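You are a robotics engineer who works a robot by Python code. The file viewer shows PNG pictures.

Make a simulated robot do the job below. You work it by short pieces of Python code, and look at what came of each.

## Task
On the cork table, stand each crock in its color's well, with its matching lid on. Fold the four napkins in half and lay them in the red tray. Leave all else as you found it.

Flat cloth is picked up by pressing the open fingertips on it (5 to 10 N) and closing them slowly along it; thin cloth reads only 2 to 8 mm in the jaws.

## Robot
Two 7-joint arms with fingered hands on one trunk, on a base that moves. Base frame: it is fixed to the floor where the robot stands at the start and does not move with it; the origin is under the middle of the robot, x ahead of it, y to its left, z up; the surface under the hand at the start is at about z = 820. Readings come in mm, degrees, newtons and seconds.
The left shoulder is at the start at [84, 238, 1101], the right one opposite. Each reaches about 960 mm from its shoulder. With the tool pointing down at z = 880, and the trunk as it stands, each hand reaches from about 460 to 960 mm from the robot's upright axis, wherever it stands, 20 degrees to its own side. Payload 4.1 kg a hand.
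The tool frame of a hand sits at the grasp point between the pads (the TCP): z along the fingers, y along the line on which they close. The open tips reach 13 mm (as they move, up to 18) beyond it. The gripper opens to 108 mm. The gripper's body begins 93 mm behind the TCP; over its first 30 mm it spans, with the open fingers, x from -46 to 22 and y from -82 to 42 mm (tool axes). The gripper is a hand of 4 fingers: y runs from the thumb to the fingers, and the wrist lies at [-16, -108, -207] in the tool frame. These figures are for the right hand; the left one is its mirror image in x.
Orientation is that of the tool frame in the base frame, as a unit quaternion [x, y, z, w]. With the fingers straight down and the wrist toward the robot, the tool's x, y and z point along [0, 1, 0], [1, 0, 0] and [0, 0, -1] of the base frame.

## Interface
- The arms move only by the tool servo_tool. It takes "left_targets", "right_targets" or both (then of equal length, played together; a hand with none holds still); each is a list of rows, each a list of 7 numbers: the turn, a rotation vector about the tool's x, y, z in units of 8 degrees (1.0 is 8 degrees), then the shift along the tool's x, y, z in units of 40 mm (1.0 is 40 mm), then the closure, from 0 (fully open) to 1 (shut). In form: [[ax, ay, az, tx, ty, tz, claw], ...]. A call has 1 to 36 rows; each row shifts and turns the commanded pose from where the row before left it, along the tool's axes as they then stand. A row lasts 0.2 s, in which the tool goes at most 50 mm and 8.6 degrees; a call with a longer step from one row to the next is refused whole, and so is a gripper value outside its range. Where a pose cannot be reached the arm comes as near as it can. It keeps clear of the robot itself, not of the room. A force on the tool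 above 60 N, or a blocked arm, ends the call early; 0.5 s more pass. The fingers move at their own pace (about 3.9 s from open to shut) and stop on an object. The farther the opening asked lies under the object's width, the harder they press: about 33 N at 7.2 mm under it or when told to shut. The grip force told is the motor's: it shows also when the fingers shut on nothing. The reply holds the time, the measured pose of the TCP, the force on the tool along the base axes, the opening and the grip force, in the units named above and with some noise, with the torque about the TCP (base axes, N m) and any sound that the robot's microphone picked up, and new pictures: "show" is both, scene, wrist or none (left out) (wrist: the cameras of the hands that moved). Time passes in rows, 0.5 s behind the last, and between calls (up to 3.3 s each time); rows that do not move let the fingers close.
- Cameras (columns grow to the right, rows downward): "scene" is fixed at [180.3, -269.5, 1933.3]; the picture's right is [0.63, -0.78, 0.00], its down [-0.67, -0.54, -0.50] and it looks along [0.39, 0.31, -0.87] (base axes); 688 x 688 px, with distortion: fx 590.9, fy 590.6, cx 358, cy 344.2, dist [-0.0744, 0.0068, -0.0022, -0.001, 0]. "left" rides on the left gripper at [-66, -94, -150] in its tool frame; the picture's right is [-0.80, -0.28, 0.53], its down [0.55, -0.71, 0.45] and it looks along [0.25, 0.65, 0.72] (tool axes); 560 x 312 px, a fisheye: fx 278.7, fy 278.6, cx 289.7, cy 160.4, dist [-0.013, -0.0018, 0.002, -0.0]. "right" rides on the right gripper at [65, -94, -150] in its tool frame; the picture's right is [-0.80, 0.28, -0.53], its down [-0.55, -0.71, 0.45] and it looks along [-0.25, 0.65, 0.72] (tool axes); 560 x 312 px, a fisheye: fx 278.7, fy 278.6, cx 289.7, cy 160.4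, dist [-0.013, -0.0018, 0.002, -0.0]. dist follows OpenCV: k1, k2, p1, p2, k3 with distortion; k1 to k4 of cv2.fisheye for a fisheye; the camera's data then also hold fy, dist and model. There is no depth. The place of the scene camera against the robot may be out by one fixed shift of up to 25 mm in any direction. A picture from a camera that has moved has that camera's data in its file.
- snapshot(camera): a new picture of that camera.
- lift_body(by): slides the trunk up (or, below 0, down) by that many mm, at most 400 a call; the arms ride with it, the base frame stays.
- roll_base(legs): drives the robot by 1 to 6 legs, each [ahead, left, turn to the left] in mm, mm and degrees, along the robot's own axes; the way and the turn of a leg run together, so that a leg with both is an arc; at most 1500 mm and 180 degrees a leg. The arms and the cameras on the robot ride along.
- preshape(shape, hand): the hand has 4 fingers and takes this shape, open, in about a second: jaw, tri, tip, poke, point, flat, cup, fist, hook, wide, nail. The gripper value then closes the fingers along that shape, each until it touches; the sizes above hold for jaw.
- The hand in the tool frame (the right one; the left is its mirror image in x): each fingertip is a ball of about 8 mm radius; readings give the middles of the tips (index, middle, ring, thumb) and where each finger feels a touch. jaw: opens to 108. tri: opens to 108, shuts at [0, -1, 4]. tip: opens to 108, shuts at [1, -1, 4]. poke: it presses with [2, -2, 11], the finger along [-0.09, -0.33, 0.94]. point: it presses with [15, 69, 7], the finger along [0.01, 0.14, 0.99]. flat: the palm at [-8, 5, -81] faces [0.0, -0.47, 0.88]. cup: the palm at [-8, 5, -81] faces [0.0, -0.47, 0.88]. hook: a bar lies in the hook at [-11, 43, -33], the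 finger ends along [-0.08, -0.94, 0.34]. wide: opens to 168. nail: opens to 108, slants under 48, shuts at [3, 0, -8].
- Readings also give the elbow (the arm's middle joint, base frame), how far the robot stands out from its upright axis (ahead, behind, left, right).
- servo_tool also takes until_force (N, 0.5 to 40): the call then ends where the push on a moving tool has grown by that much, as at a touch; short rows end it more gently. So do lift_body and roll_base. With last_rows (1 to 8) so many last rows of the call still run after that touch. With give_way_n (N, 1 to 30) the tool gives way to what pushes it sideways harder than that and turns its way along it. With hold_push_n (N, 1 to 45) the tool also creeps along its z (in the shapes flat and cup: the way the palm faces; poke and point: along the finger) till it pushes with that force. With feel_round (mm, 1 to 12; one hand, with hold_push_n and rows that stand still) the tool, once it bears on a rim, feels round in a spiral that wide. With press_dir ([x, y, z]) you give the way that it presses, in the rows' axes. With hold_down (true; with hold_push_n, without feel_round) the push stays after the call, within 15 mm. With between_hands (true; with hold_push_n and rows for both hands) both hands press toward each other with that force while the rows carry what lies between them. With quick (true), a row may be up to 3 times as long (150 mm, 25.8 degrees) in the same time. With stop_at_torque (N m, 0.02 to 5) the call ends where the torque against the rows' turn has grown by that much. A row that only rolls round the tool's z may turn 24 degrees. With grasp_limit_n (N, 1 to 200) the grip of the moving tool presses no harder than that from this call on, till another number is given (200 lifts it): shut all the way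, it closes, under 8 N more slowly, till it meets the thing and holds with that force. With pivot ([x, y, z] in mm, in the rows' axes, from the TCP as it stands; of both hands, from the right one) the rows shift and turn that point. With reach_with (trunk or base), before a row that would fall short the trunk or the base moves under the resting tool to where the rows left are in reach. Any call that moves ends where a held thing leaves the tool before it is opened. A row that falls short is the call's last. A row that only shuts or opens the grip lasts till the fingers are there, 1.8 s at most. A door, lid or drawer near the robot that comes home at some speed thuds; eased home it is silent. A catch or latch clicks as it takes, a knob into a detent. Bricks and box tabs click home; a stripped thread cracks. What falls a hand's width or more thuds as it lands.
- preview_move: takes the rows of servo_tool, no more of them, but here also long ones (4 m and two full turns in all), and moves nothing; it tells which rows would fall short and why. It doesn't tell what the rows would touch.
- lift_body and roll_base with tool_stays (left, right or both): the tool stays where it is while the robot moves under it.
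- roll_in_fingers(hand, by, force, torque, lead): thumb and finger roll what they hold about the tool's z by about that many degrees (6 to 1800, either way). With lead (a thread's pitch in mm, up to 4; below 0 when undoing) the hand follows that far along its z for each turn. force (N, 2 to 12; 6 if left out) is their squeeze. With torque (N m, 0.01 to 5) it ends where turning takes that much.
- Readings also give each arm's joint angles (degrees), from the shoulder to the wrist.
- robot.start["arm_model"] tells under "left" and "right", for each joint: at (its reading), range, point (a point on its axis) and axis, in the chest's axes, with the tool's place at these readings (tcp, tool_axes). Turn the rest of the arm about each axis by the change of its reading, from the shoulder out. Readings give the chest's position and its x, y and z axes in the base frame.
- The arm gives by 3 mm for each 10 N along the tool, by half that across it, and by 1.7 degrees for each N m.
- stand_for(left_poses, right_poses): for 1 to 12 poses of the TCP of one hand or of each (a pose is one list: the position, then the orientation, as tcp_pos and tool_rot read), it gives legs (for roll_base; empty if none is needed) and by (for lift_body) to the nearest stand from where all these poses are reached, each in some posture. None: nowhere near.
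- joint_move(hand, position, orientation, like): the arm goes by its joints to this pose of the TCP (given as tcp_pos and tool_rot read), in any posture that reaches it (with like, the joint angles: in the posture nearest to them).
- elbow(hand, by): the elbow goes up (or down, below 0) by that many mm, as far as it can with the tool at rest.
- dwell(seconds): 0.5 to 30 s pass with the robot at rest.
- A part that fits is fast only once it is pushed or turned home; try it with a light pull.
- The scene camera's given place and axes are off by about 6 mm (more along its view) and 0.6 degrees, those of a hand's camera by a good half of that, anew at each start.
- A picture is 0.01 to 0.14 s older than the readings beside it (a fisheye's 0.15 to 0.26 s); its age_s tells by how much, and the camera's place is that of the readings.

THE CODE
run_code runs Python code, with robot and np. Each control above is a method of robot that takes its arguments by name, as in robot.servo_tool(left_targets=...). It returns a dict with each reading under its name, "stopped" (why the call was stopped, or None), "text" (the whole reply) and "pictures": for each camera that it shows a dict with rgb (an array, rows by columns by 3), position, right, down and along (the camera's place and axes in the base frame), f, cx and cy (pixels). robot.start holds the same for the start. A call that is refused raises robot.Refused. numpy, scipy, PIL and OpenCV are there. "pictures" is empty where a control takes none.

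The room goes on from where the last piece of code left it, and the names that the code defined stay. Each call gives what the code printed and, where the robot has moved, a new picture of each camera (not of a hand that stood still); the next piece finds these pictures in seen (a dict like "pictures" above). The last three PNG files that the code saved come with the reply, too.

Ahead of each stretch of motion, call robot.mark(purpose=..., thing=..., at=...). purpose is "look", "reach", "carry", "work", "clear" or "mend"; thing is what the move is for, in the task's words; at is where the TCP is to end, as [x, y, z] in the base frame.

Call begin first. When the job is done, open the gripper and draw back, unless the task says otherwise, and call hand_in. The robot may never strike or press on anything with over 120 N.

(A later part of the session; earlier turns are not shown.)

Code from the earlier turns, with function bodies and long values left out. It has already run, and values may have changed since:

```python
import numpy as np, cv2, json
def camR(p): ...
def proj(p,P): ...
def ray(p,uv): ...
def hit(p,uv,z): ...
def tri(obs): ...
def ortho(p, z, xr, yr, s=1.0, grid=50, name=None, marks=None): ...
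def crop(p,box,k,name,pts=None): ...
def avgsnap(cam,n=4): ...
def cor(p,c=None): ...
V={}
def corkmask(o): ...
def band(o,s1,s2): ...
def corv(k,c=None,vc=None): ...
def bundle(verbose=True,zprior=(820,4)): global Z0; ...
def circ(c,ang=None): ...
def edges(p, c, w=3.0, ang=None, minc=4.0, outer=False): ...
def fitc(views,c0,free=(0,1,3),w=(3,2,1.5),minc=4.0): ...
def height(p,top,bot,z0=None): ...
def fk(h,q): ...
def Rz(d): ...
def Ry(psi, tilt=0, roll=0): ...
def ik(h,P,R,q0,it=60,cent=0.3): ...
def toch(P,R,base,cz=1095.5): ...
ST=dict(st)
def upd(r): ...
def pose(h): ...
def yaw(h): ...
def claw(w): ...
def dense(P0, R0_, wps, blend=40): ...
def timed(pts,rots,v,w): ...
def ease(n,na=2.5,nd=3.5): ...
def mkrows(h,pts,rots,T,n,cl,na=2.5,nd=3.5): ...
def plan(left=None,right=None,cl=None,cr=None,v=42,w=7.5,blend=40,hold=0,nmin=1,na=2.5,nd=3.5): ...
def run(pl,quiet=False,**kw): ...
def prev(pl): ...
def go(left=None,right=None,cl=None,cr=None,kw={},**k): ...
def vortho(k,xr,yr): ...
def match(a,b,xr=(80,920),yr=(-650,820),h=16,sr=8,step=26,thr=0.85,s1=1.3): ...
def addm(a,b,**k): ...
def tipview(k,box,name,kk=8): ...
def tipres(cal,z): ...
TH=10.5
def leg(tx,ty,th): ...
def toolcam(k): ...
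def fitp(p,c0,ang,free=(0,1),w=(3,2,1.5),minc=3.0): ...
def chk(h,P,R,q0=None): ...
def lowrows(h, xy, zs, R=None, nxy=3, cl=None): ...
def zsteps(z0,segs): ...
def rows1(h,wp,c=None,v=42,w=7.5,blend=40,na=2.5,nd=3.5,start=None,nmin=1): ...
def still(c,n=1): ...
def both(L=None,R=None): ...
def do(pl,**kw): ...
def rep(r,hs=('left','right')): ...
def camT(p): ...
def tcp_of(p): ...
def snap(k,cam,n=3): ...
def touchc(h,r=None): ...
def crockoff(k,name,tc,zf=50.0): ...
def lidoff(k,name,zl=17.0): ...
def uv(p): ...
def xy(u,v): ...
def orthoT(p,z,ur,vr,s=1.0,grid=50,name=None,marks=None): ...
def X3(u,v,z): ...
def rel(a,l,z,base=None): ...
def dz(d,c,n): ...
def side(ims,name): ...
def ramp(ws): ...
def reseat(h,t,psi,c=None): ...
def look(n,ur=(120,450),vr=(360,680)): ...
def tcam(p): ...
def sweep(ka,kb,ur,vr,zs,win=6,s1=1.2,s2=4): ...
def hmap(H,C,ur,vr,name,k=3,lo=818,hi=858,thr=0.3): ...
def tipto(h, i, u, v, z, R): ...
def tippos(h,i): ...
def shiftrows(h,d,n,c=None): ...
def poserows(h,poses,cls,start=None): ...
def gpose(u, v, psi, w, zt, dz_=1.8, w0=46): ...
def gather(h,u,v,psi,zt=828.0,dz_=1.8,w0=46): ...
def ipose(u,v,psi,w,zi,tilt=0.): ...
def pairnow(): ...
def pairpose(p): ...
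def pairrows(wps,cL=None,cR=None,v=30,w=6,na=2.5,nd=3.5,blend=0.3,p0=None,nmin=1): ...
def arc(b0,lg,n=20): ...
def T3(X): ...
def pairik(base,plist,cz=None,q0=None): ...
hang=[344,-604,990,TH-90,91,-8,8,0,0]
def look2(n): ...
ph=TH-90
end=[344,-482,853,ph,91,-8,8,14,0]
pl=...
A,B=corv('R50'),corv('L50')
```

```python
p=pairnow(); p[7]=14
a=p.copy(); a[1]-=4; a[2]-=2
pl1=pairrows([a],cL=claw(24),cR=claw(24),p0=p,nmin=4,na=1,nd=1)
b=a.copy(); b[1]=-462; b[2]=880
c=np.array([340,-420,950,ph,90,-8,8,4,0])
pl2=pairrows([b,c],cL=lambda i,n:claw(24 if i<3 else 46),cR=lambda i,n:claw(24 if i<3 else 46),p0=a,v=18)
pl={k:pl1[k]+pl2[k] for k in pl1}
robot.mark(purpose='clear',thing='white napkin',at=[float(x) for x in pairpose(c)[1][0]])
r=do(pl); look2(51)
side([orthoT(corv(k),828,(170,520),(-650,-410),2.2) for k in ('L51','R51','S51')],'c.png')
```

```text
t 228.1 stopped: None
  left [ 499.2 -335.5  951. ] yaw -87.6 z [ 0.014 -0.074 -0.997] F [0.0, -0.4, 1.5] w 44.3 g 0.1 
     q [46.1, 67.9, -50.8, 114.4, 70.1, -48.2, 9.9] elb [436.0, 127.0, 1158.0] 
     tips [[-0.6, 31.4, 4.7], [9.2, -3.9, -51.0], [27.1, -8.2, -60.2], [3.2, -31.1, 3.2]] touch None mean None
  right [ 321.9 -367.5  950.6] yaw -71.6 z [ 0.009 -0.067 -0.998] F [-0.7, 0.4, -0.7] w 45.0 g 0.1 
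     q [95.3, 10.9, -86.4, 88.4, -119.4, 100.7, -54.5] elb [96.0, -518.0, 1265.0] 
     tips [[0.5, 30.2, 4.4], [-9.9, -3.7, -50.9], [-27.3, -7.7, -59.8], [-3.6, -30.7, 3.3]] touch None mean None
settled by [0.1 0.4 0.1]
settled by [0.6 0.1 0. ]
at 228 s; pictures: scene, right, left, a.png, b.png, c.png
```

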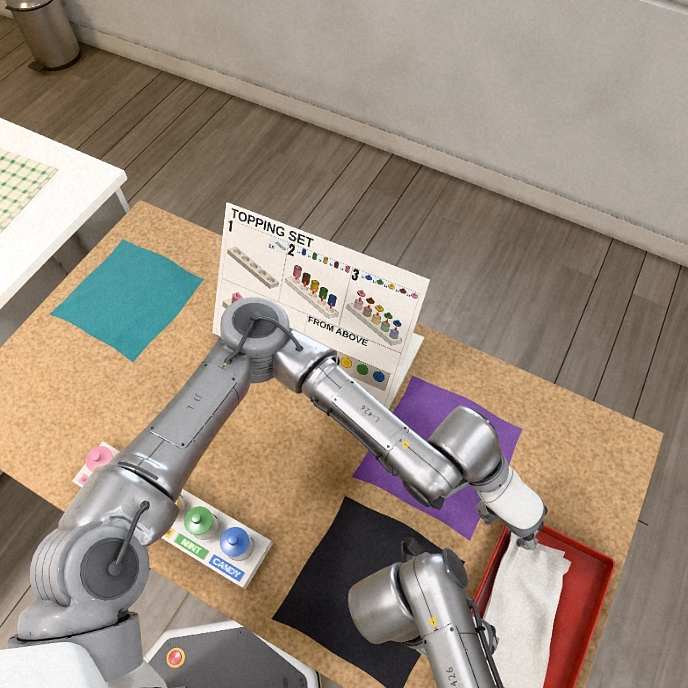

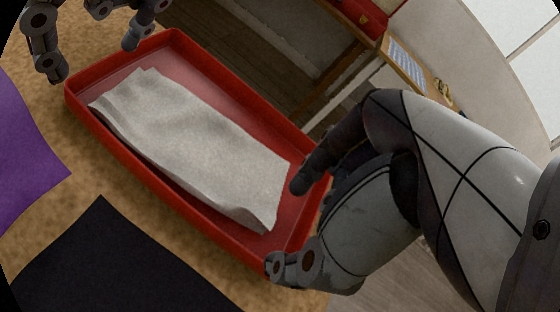

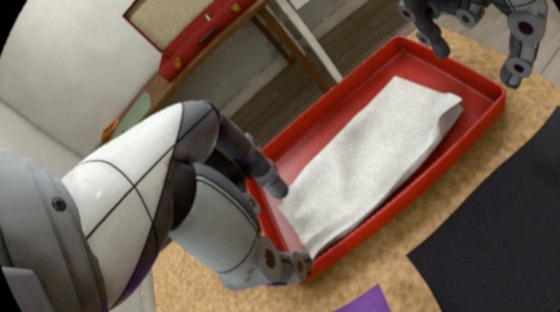

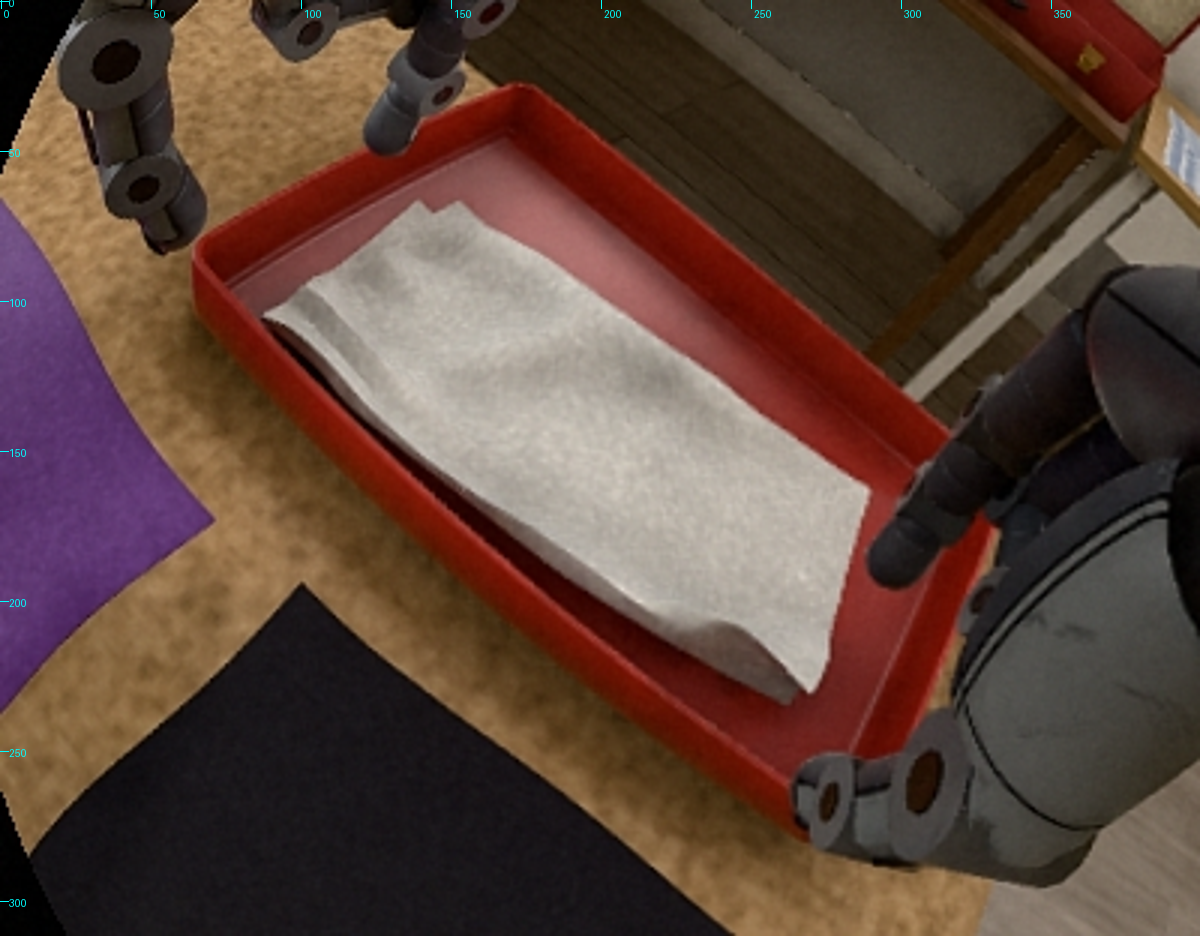

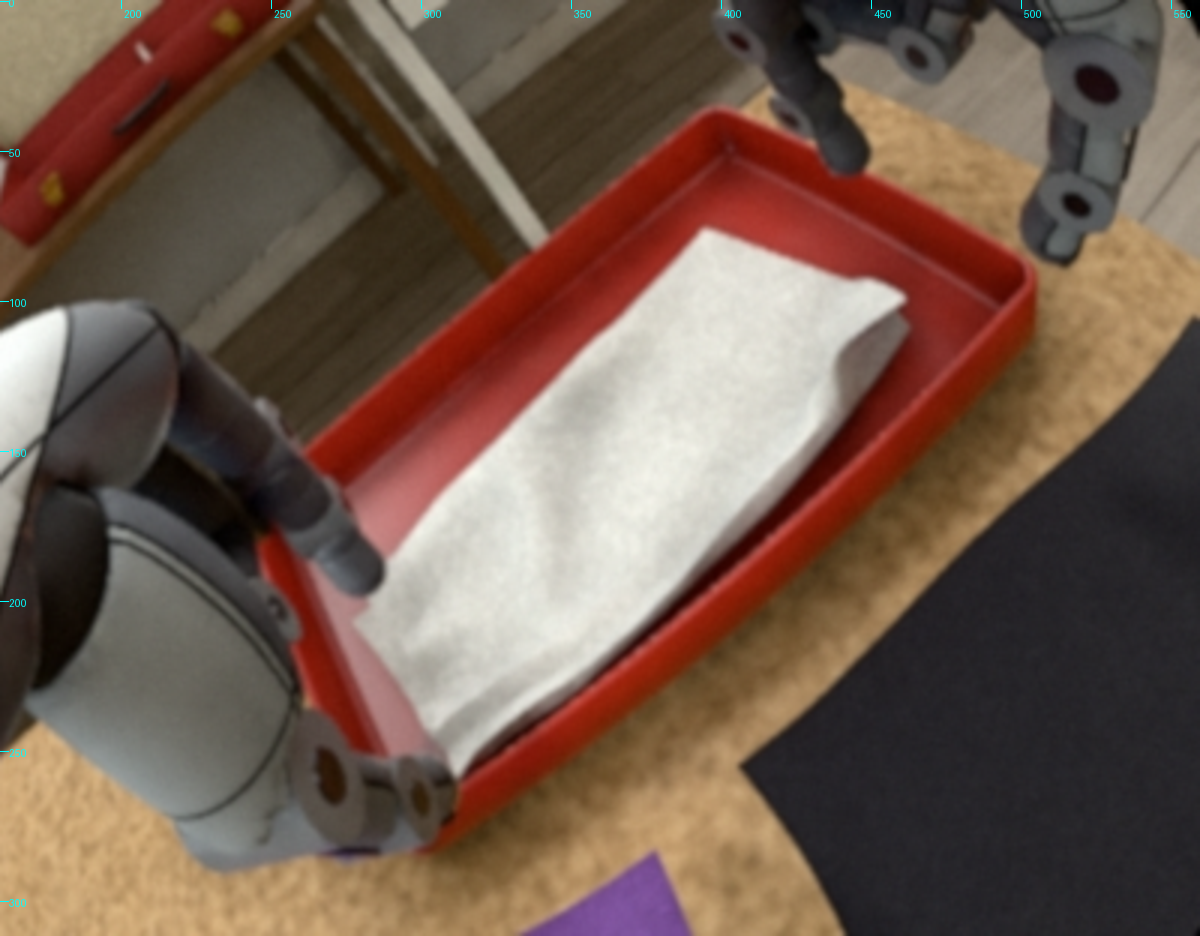

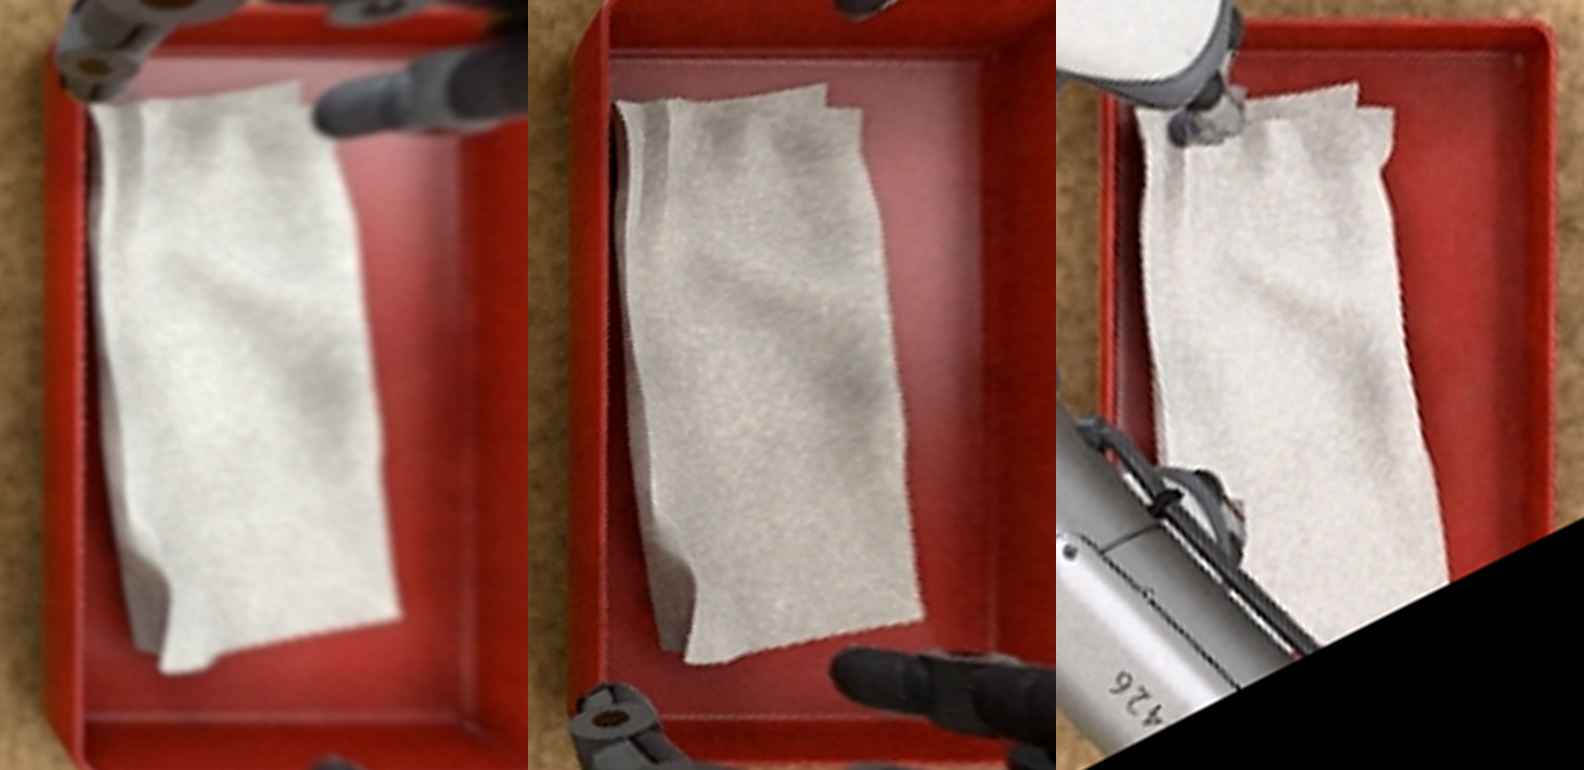

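```python
snap('R52','right',12); snap('L52','left',12)
side([orthoT(corv(k),821.5,(110,420),(-420,-110),1.8) for k in ('L52','R52','S4')],'a.png')
crop(V['R52'],(190,150,300,250),9,'b.png'); crop(V['R52'],(75,55,175,145),10,'c.png')
```

```text
at 228 s; pictures: a.png, b.png, c.png
```

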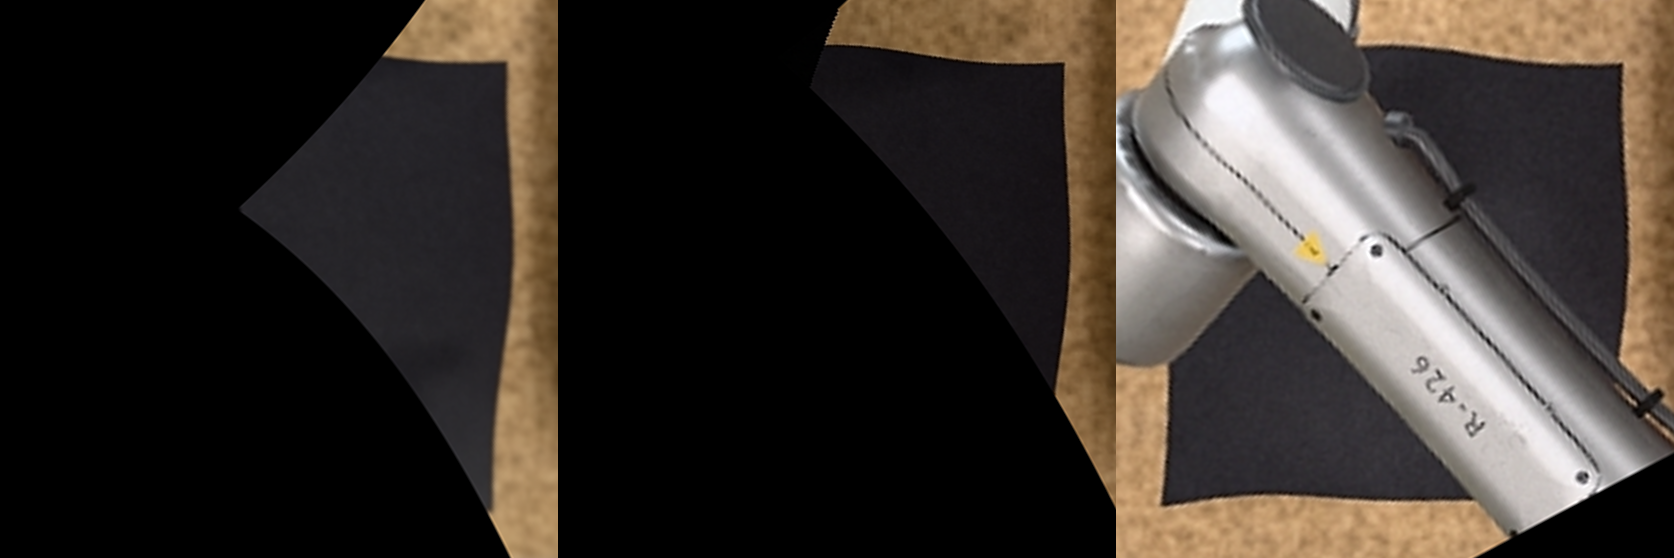

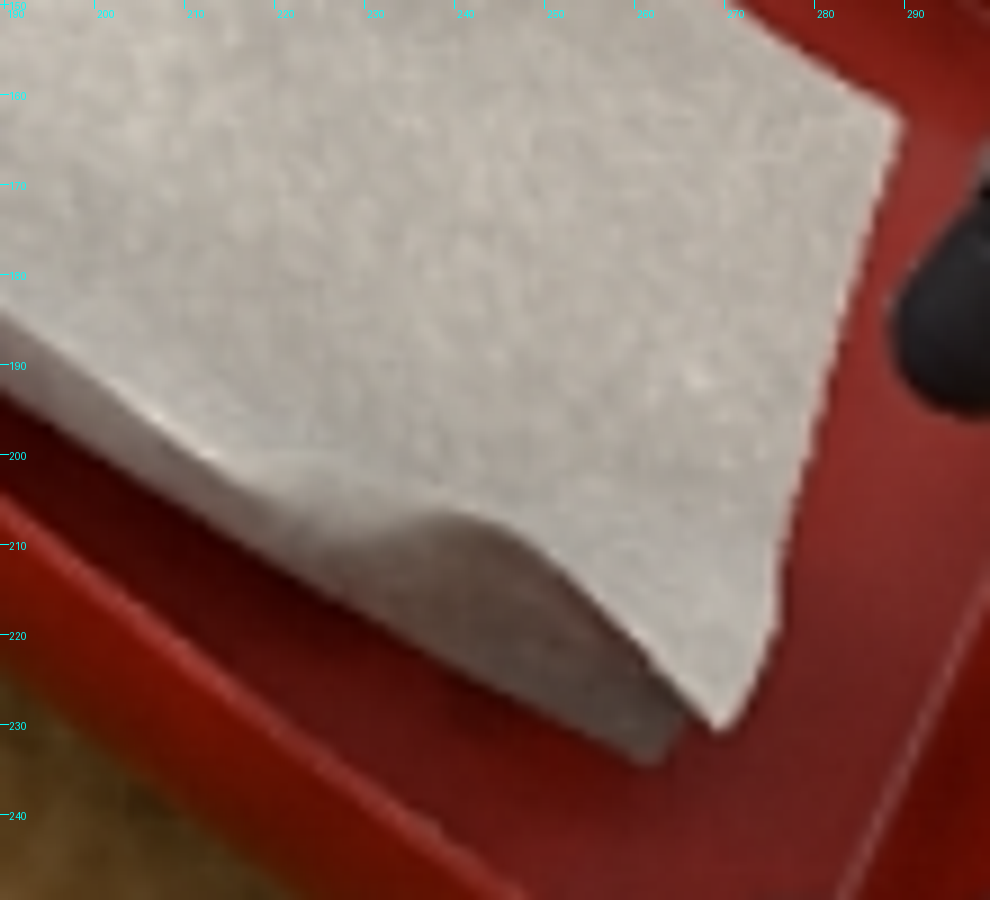

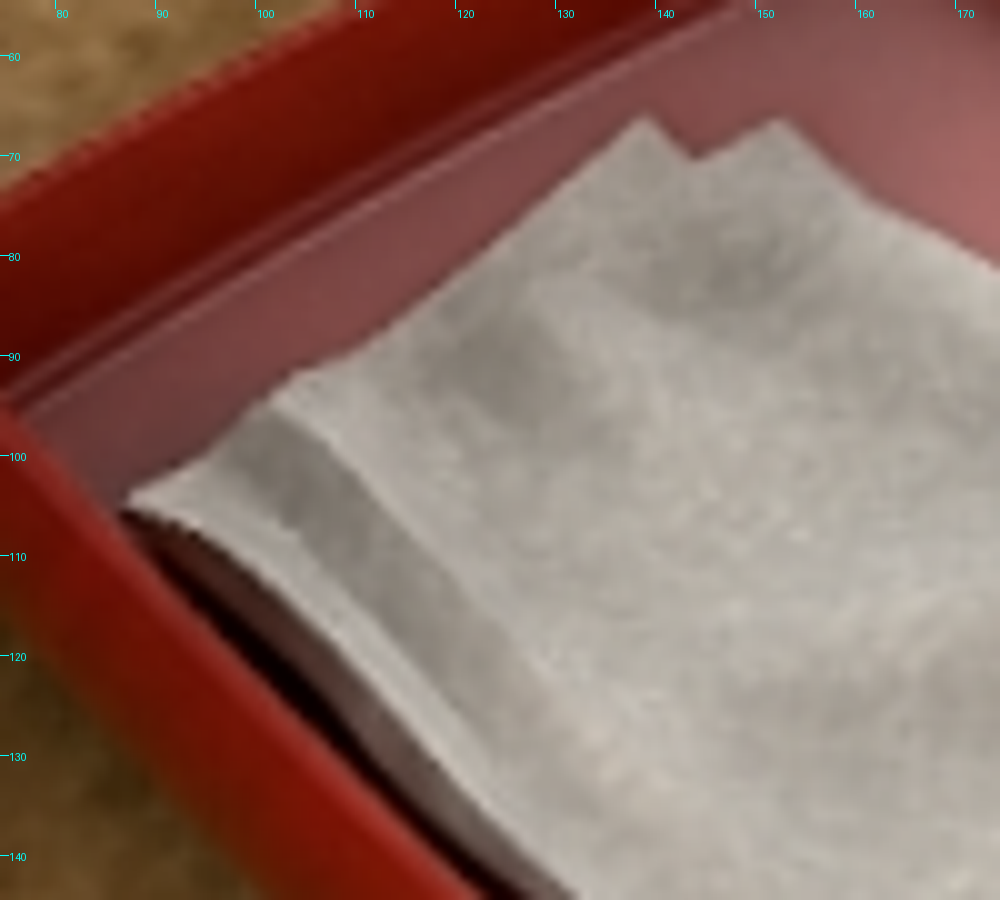

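```python
crop(V['L52'],(380,60,480,150),10,'a.png'); crop(V['L52'],(265,185,345,270),11,'b.png')
A,B=corv('R52'),corv('L52')
Xs=[]
for a,b in [((269.7,230.5),(461.5,99.3)),((262,234.7),(462.5,108)),((290,163),(395,76)),((275.8,219),(447,92.5)),((239,206.3),(439,118)),((139,66),(278,208)),((86.5,105),(311,259)),((103.5,92),(303,243))]:
    X,e=tri([(A,a),(B,b)]); Xs.append(X); print(T3(X),e)
d=lambda i,j: round(np.linalg.norm(Xs[i]-Xs[j]),1)
print(d(0,1),d(0,2),d(0,3),d(0,4),d(5,7),d(6,7))
```

```text
[ 223.4 -473.6  841. ] [array([ 0.2, -0.3]), array([0.3, 0.3])]
[ 224.4 -472.9  826.2] [array([ 0.5, -0.7]), array([0.6, 0.6])]
[ 236.8 -595.8  822.2] [array([ 0. , -0.1]), array([0. , 0.1])]
[ 218.7 -503.3  826.9] [array([ 1. , -1.6]), array([1.3, 1.3])]
[ 268.7 -463.9  858.6] [array([ 0.7, -1. ]), array([0.8, 0.8])]
[ 485.  -548.2  823.7] [array([-0.5,  0.5]), array([-0.4, -0.5])]
[ 471.3 -447.4  833. ] [array([ 0.5, -0.7]), array([0.6, 0.7])]
[ 470.6 -471.6  835.7] [array([-0.6,  0.7]), array([-0.5, -0.7])]
14.9 124.3 33.3 49.5 78.9 24.3
at 228 s; pictures: a.png, b.png
```

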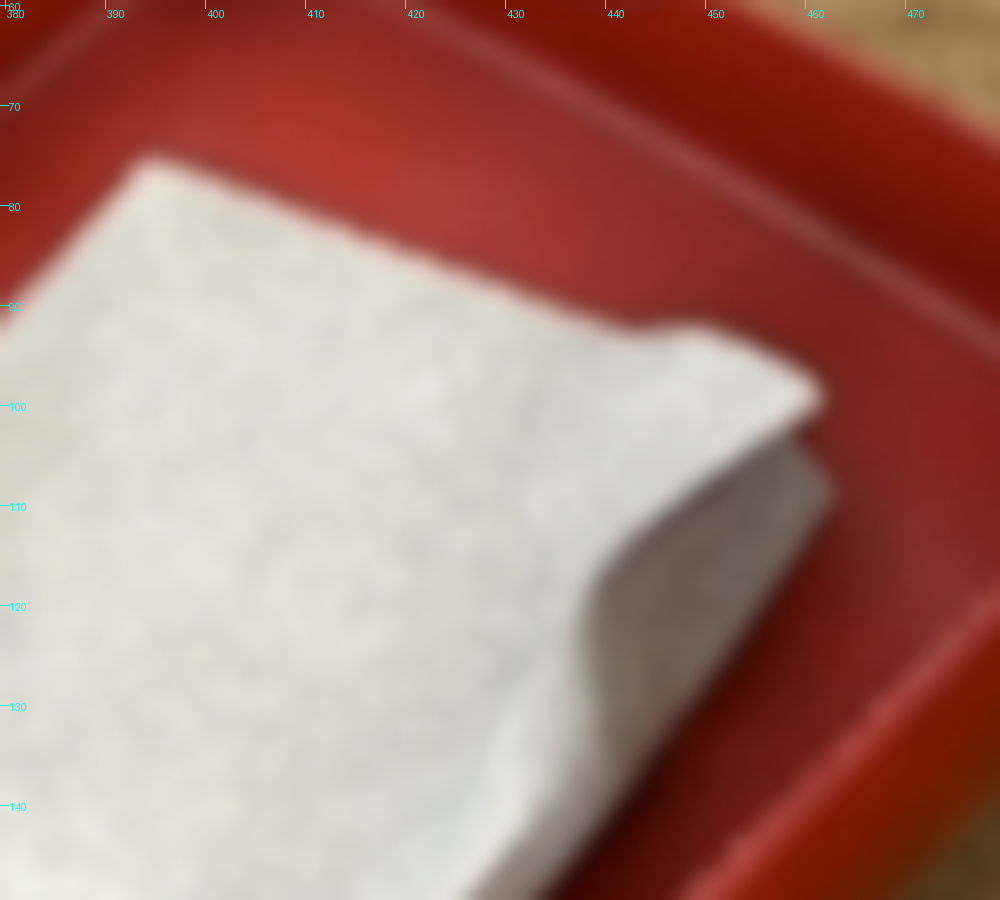

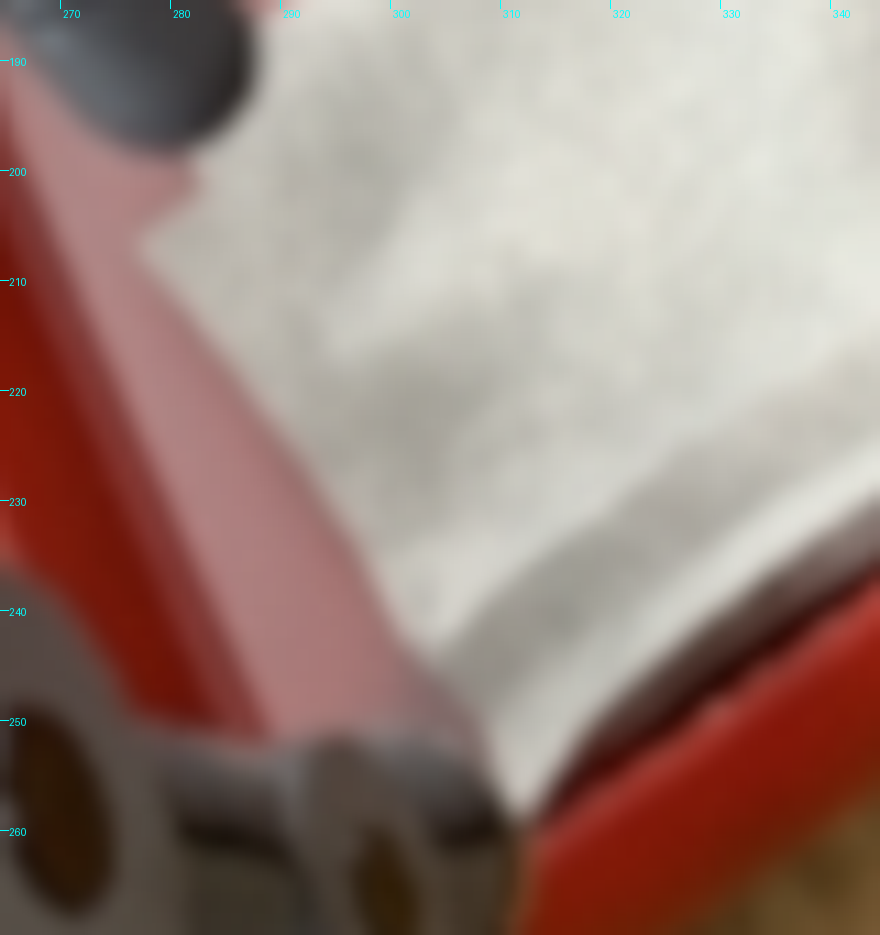

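```python
qn={h:np.array(ST[h+'_joint angles']) for h in ('left','right')}
print(qn, ST['chest position'])
def tryb(bu,bv,hd,pl_):
    print('base',bu,bv,hd); return pairik([*xy(bu,bv),TH+hd],pl_)
blk=[262.5,-263.5,835,TH-91.8,89.5,-8,8,-2,0]
for b in [(-163.5,-62.5,-52.6),(-215,5,-52.6),(-245,45,-52.6),(-200,60,-60)]:
    tryb(*b,[[300,-340,900,TH-90,90,-8,8,0,0],blk,[280,-300,1000,TH-90,90,-8,8,0,0],[344,-604,990,TH-90,90,-8,8,0,0],[344,-482,853,TH-90,90,-8,8,14,0]])
print(robot.start['arm_model']['right']['range'])
```

```text
{'left': array([ 46.1,  67.9, -50.8, 114.4,  70.1, -48.2,   9.9]), 'right': array([  95.3,   10.9,  -86.4,   88.4, -119.4,  100.7,  -54.5])} [-143.9, -94.2, 1227.8]
base -163.5 -62.5 -52.6
 l [ 36  73 -52 124  62 -46  15] e0 m20 elb [ 437  105 1150] r [ 109    1 -106   91 -101   81  -37] e0 m24 elb [  40 -445 1323]
 l [ 23  76 -54 130  50 -41  17] e0 m14 elb [ 417  159 1136] r [ 103   -9 -106   91 -104   84  -24] e0 m14 elb [  65 -404 1257]
 l [ 36  84 -41 136  74 -51  18] e0 m8 elb [ 434  146 1218] r [ 124    5 -101   99  -88   80  -36] e0 m28 elb [  23 -410 1420]
 l [ 67  41 -54  76  76 -60  -1] e0 m55 elb [ 409 -161 1165] r [ 103   26 -101   74 -106   75  -76] e0 m40 elb [ -68 -570 1339]
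 l [ 39  54 -51  98  61 -34   1] e0 m46 elb [ 419    7 1067] r [  99    2 -112   76 -117   83  -48] e0 m25 elb [  32 -473 1260]
base -215 5 -52.6
 l [ 45  65 -54 108  71 -48   5] e0 m36 elb [ 393  105 1140] r [ 104    5 -105   80 -105   79  -50] e0 m28 elb [ -25 -410 1301]
 l [ 33  69 -55 117  62 -43   8] e0 m27 elb [ 380  164 1122] r [ 100   -3 -106   83 -107   81  -37] e0 m20 elb [  -2 -375 1253]
 l [ 48  76 -48 120  79 -53  10] e0 m24 elb [ 399  148 1203] r [ 118    8 -103   89  -92   80  -48] e0 m31 elb [ -37 -383 1397]
 l [ 82  20 -51  23  88 -61 -34] e0 m21 elb [ 260 -223 1216] r [  99   20  -98   51 -105   71  -93] e0 m43 elb [ -92 -489 1300]
 l [ 51  47 -55  78  79 -33 -16] e0 m66 elb [ 366   -6 1089] r [  95    2 -110   59 -120   78  -62] e0 m25 elb [ -24 -414 1233]
base -245 45 -52.6
 l [ 50  60 -55  97  76 -49  -2] e0 m47 elb [ 363  102 1136] r [ 101    6 -103   72 -106   78  -59] e0 m29 elb [ -60 -380 1285]
 l [ 39  65 -56 108  68 -44   2] e0 m36 elb [ 355  164 1116] r [  97   -1 -105   76 -108   80  -45] e0 m22 elb [ -40 -351 1245]
 l [ 53  70 -50 110  81 -55   5] e0 m34 elb [ 373  147 1195] r [ 115    9 -103   82  -95   80  -56] e0 m32 elb [ -70 -360 1379]
 l [ 170  -23  -26    2  101  -99 -172] e1148 m0 elb [-273  -90 1464] r [  96   13  -96   31 -103   68 -106] e0 m29 elb [ -92 -423 1268]
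 l [ 170  -23  -23    2  103 -112 -172] e1190 m0 elb [-273  -89 1466] r [  92    0 -108   46 -120   73  -72] e0 m23 elb [ -52 -367 1212]
base -200 60 -60
 l [ 42  68 -52 108  68 -47  11] e0 m36 elb [ 419  106 1145] r [ 103    4 -103   75 -108   77  -59] e0 m27 elb [ -60 -372 1291]
 l [ 30  71 -54 117  58 -42  15] e0 m27 elb [ 410  162 1127] r [  99   -3 -105   81 -111   79  -45] e0 m20 elb [ -40 -347 1249]
 l [ 45  79 -47 121  76 -52  16] e0 m23 elb [ 426  147 1210] r [ 117    8 -101   85  -96   78  -56] e0 m31 elb [ -71 -351 1386]
 l [ 82  24 -55  21  91 -59 -33] e13 m19 elb [ 296 -187 1205] r [  97    8  -95   31 -103   66 -109] e0 m29 elb [ -87 -404 1267]
 l [ 170  -23  -28    2   96 -115 -172] e1159 m0 elb [-245  -70 1464] r [  94   -3 -108   49 -122   72  -72] e0 m20 elb [ -49 -358 1217]
[[-66.0, 170.0], [-23.0, 147.0], [-147.0, 147.0], [2.0, 144.0], [-164.0, 164.0], [-115.0, 115.0], [-172.0, 172.0]]
at 228 s; pictures: none, as the robot has not moved
```

```python
def gain(im,g=2.2,k=1.0): return (255*np.clip(k*im/255.,0,1)**(1/g)).astype(np.uint8)
orthoT(corv('S3'),821.5,(110,710),(-420,-110),2.0,grid=50,name='a.png')
def edges(key,mask,ur,vr,us=(),vs=()):
    o=orthoT(corv(key),821.5,ur,vr,2.0).astype(float); m=mask(o)
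    from scipy import ndimage as ni
    lab,n=ni.label(m); m=lab==(np.argmax(np.bincount(lab.ravel())[1:])+1)
    for u in us:
        i=int((ur[1]-u)*2); j=np.where(m[i])[0]; a,b=vr[1]-j.min()/2+.25,vr[1]-j.max()/2-.25; print('u',u,'v',a,b,'mid',(a+b)/2,'len',a-b)
    for v in vs:
        j=int((vr[1]-v)*2); i=np.where(m[:,j])[0]; a,b=ur[1]-i.min()/2+.25,ur[1]-i.max()/2-.25; print('v',v,'u',a,b,'mid',(a+b)/2,'len',a-b)
edges('S3',lambda o:o[...,0]<115,(110,410),(-420,-110),us=(352,173,262),vs=(-263,))
edges('S3',lambda o:o[...,2]>o[...,1]+5,(405,710),(-420,-110),us=(554,),vs=(-184,-273,-363))
edges('S3',lambda o:o[...,2]>o[...,0]+5,(405,710),(360,670),us=(556,),vs=(604,515,426))
```

```text
u 352 v -145.75 -391.75 mid -268.75 len 246.0
u 173 v -137.75 -383.25 mid -260.5 len 245.5
u 262 v -140.25 -393.75 mid -267.0 len 253.5
v -263 u 395.75 141.25 mid 268.5 len 254.5
u 554 v -140.75 -395.75 mid -268.25 len 255.0
v -184 u 681.25 434.25 mid 557.75 len 247.0
v -273 u 685.75 431.25 mid 558.5 len 254.5
v -363 u 665.75 425.25 mid 545.5 len 240.5
u 556 v 636.75 383.75 mid 510.25 len 253.0
v 604 u 682.75 436.75 mid 559.75 len 246.0
v 515 u 687.25 434.75 mid 561.0 len 252.5
v 426 u 677.75 430.75 mid 554.25 len 247.0
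at 228 s; pictures: a.png
```

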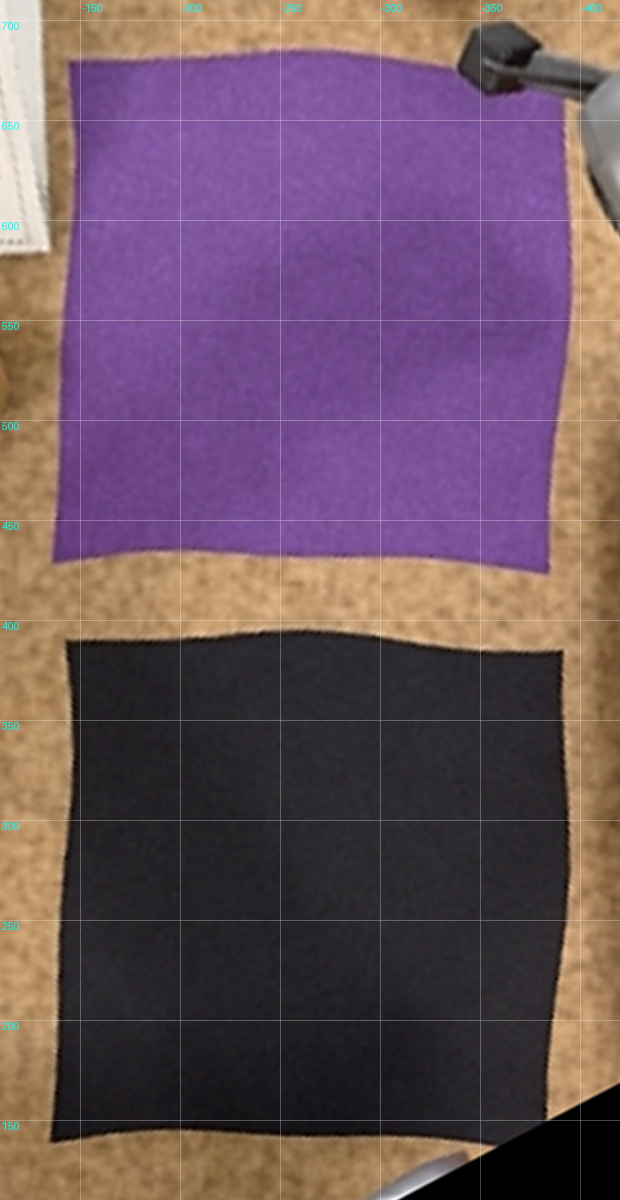

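```python
def g2(C,phi,psi,s,w,zt,lean):
    # index's middle s mm beyond the fold line point C=(u,v) along phi; thumb's middle at height zt; lean in degrees (index lower)
    R=Ry(psi,-lean); I=X3(C[0],C[1],0)+Rz(phi)@[s,0,0]; P=I-R@[0,w/2+8,4.5]; P[2]=zt-(R@[0,-(w/2+8),3.0])[2]; return P,R
def leanfor(w,dz): return np.degrees(np.arcsin(dz/(w+16)))
NAP=dict(C={'left':(353,-266.4),'right':(174,-260.6)},phi=TH-91.8)
def hp(h,s,w,zt,dz=1.8,lean=None): return g2(NAP['C'][h],NAP['phi'],NAP['phi']+(-8 if h=='left' else 8),s,w,zt,leanfor(w,dz) if lean is None else lean)
def approach(zt=828.,via=None,v=26):
    out=[]
    for h in ('left','right'):
        P,R=hp(h,33,46,838); out.append((h,P,R))
    n=1
    for k in range(2):
        rs=[rows1(h,([] if via is None else [(via[h],None)])+[(P+[0,0,35],R),(P,R)],c=claw(46),v=v,nmin=n,nd=3) for h,P,R in out]; n=max(len(x) for x in rs)
    for (h,P,R),x in zip(out,rs): x+=poserows(h,[hp(h,33,46,z) for z in (834,831,829,zt)],[claw(46)]*4,start=(P,R))+still(claw(46),2)
    return both(*rs)
pl=approach(); print(len(pl['left_targets'])); t=robot.preview_move(**pl)['text']; print(t)
if t.startswith('every row'):
    robot.mark(purpose='reach',thing='black napkin',at=[float(x) for x in hp('right',33,46,828)[0]])
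    r=run(pl); print([[tippos(h,i) for i in (0,3)] for h in ('left','right')],ST['left_touch'],ST['right_touch']); print(r['text'])
```

```text
18
every row is in reach
left fingertips at the last pose, as now bent (base frame): [[400.0, -230.0, 824.0], [408.0, -197.0, 881.0], [426.0, -193.0, 891.0], [402.0, -168.0, 828.0]]
right fingertips at the last pose, as now bent (base frame): [[224.0, -257.0, 824.0], [205.0, -228.0, 880.0], [188.0, -230.0, 889.0], [204.0, -199.0, 827.0]]
t 232.1 stopped: None
  left [ 398.8 -199.3  833.9] yaw -89.1 z [ 0.004  0.024 -1.   ] F [-1.2, 0.6, 9.3] w 45.0 g 0.1 
     q [21.6, 76.1, -52.8, 130.4, 48.4, -40.6, 18.1] elb [382.0, 233.0, 1134.0] 
     tips [[0.0, 29.7, 3.7], [9.2, -3.9, -51.0], [27.1, -8.2, -60.2], [3.2, -31.1, 3.2]] touch [[-2.7, 31.9, 12.5], None, None, None] mean [-0.5, 0.4, 10.36]
  right [ 215.7 -227.8  833.3] yaw -73.7 z [ 0.002  0.016 -1.   ] F [0.9, 1.3, 11.4] w 45.8 g 0.1 
     q [84.3, -5.1, -93.2, 94.0, -121.8, 105.2, -30.5] elb [119.0, -440.0, 1161.0] 
     tips [[0.5, 30.2, 4.4], [-9.9, -3.7, -50.9], [-27.3, -7.7, -59.8], [-3.6, -30.7, 3.3]] touch [[2.5, 31.3, 13.5], None, None, None] mean [1.21, 1.17, 11.15]
[[array([ 350.9, -297.8,  829.5]), array([ 364.2, -238.4,  831.5])], [array([ 174.2, -293.2,  828.4]), array([ 163.9, -233.1,  830.4])]] [[-2.7, 31.9, 12.5], None, None, None] [[2.5, 31.3, 13.5], None, None, None]
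time_s: 232.1
left_tcp_pos: [398.8, -199.3, 833.9]
left_tool_rot: [1.0, 0.008, 0.002, -0.012]
left_ft_force: [-1.2, 0.6, 9.3]
left_mean force: [-0.5, 0.4, 10.36]
left_ft_torque: [-0.06, -0.15, 0.22]
left_width: 45.0
left_grasp_force: 0.1
left_shape: tip
left_fingertips: [[0.0, 29.7, 3.7], [9.2, -3.9, -51.0], [27.1, -8.2, -60.2], [3.2, -31.1, 3.2]]
left_touch: [[-2.7, 31.9, 12.5], -, -, -]
left_joint angles: [21.6, 76.1, -52.8, 130.4, 48.4, -40.6, 18.1]
left_elbow: [382.0, 233.0, 1134.0]
right_tcp_pos: [215.7, -227.8, 833.3]
right_tool_rot: [0.99, 0.142, 0.002, -0.008]
right_ft_force: [0.9, 1.3, 11.4]
right_mean force: [1.21, 1.17, 11.15]
right_ft_torque: [-0.31, -0.34, 0.11]
right_width: 45.8
right_grasp_force: 0.1
right_shape: tip
right_fingertips: [[0.5, 30.2, 4.4], [-9.9, -3.7, -50.9], [-27.3, -7.7, -59.8], [-3.6, -30.7, 3.3]]
right_touch: [[2.5, 31.3, 13.5], -, -, -]
right_joint angles: [84.3, -5.1, -93.2, 94.0, -121.8, 105.2, -30.5]
right_elbow: [119.0, -440.0, 1161.0]
left joints allow a turn about the tool's z of: [210.0, -30.0]
right joints allow a turn about the tool's z of: [270.0, -170.0]
trunk travel left (down, up): [-735.0, 205.0]
robot x, y, heading: [-149.4, -91.2, -42.1]
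stands out: [540.0, 290.0, 670.0, 320.0]
chest position: [-146.0, -92.2, 1227.6]
chest axes: [[0.7424, -0.6699, -0.0019], [0.6699, 0.7424, -0.0022], [0.0029, 0.0004, 1.0]]
at 232 s; pictures: scene, right, left
```

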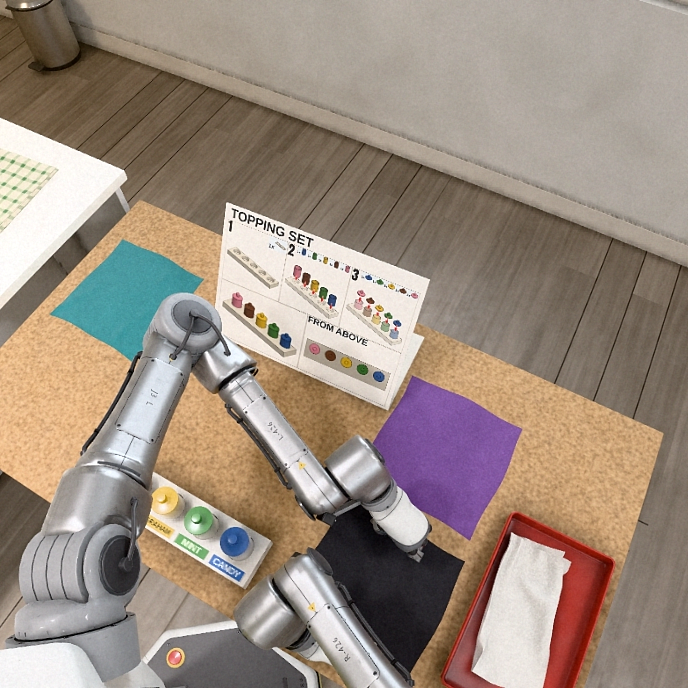

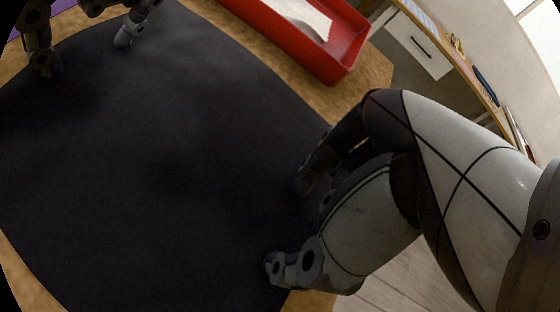

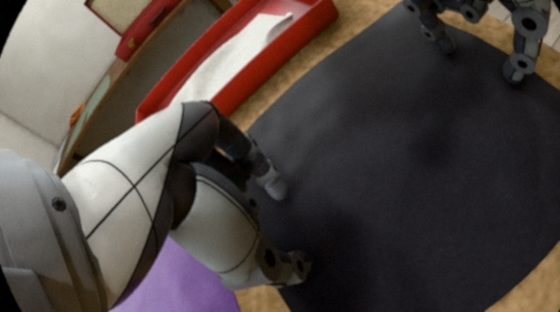

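```python
def phase1(h,w0=46,w1=16,s0=33,zt=828.,z1=None,n=9):
    ws=np.linspace(w0,w1,n+1)[1:]; zs=np.linspace(zt,zt if z1 is None else z1,n+1)[1:]
    return poserows(h,[hp(h,s0-(w0-w),w,z) for w,z in zip(ws,zs)],[claw(w) for w in ws],start=hp(h,s0,w0,zt))
robot.mark(purpose='work',thing='black napkin',at=[float(x) for x in hp('right',3,16,828.6)[0]])
r=run(both(phase1('left',z1=828.6),phase1('right',z1=828.6)),grasp_limit_n=8)
print([[tippos(h,i) for i in (0,3)] for h in ('left','right')])
def lookg(n,g=1.8,k=2.2,m=6):
    snap('R%d'%n,'right',m); snap('L%d'%n,'left',m)
    for key,box,nm in (('R%d'%n,(0,0,400,312),'a.png'),('L%d'%n,(160,0,560,312),'b.png')):
        q=dict(V[key]); q['rgb']=gain(q['rgb'],g,k); crop(q,box,3,nm)
lookg(53,1.0,3.0)
```

```text
t 234.4 stopped: None
  left [ 394.9 -184.2  831.9] yaw -89.2 z [ 0.002  0.062 -0.998] F [0.3, -1.8, 5.1] w 16.1 g 7.1 
     q [21.0, 77.7, -53.2, 131.8, 48.6, -41.8, 18.3] elb [380.0, 239.0, 1143.0] 
     tips [[-2.1, 7.7, 2.1], [8.3, -2.3, -63.1], [27.4, -5.2, -71.5], [-1.1, -9.4, 0.0]] touch [[-5.0, 8.7, 11.1], None, None, None] mean None
  right [ 216.  -213.6  831.4] yaw -73.5 z [-0.013  0.045 -0.999] F [-0.7, -3.1, 3.2] w 18.8 g 7.8 
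     q [83.8, -6.2, -92.5, 92.9, -121.2, 104.6, -30.8] elb [120.0, -432.9, 1157.0] 
     tips [[2.2, 9.6, 1.9], [-9.7, -2.9, -63.0], [-27.3, -3.9, -71.6], [0.6, -8.3, 0.1]] touch [[4.6, 9.9, 11.0], None, None, None] mean None
[[array([ 351.4, -260.2,  829.3]), array([ 355.2, -243.6,  832.5])], [array([ 176.6, -258.6,  829.1]), array([ 173.2, -241.1,  831.7])]]
settled by [0.4 0.2 0.7]
settled by [-0.2  0.4  0.4]
at 235 s; pictures: scene, right, left, a.png, b.png
```

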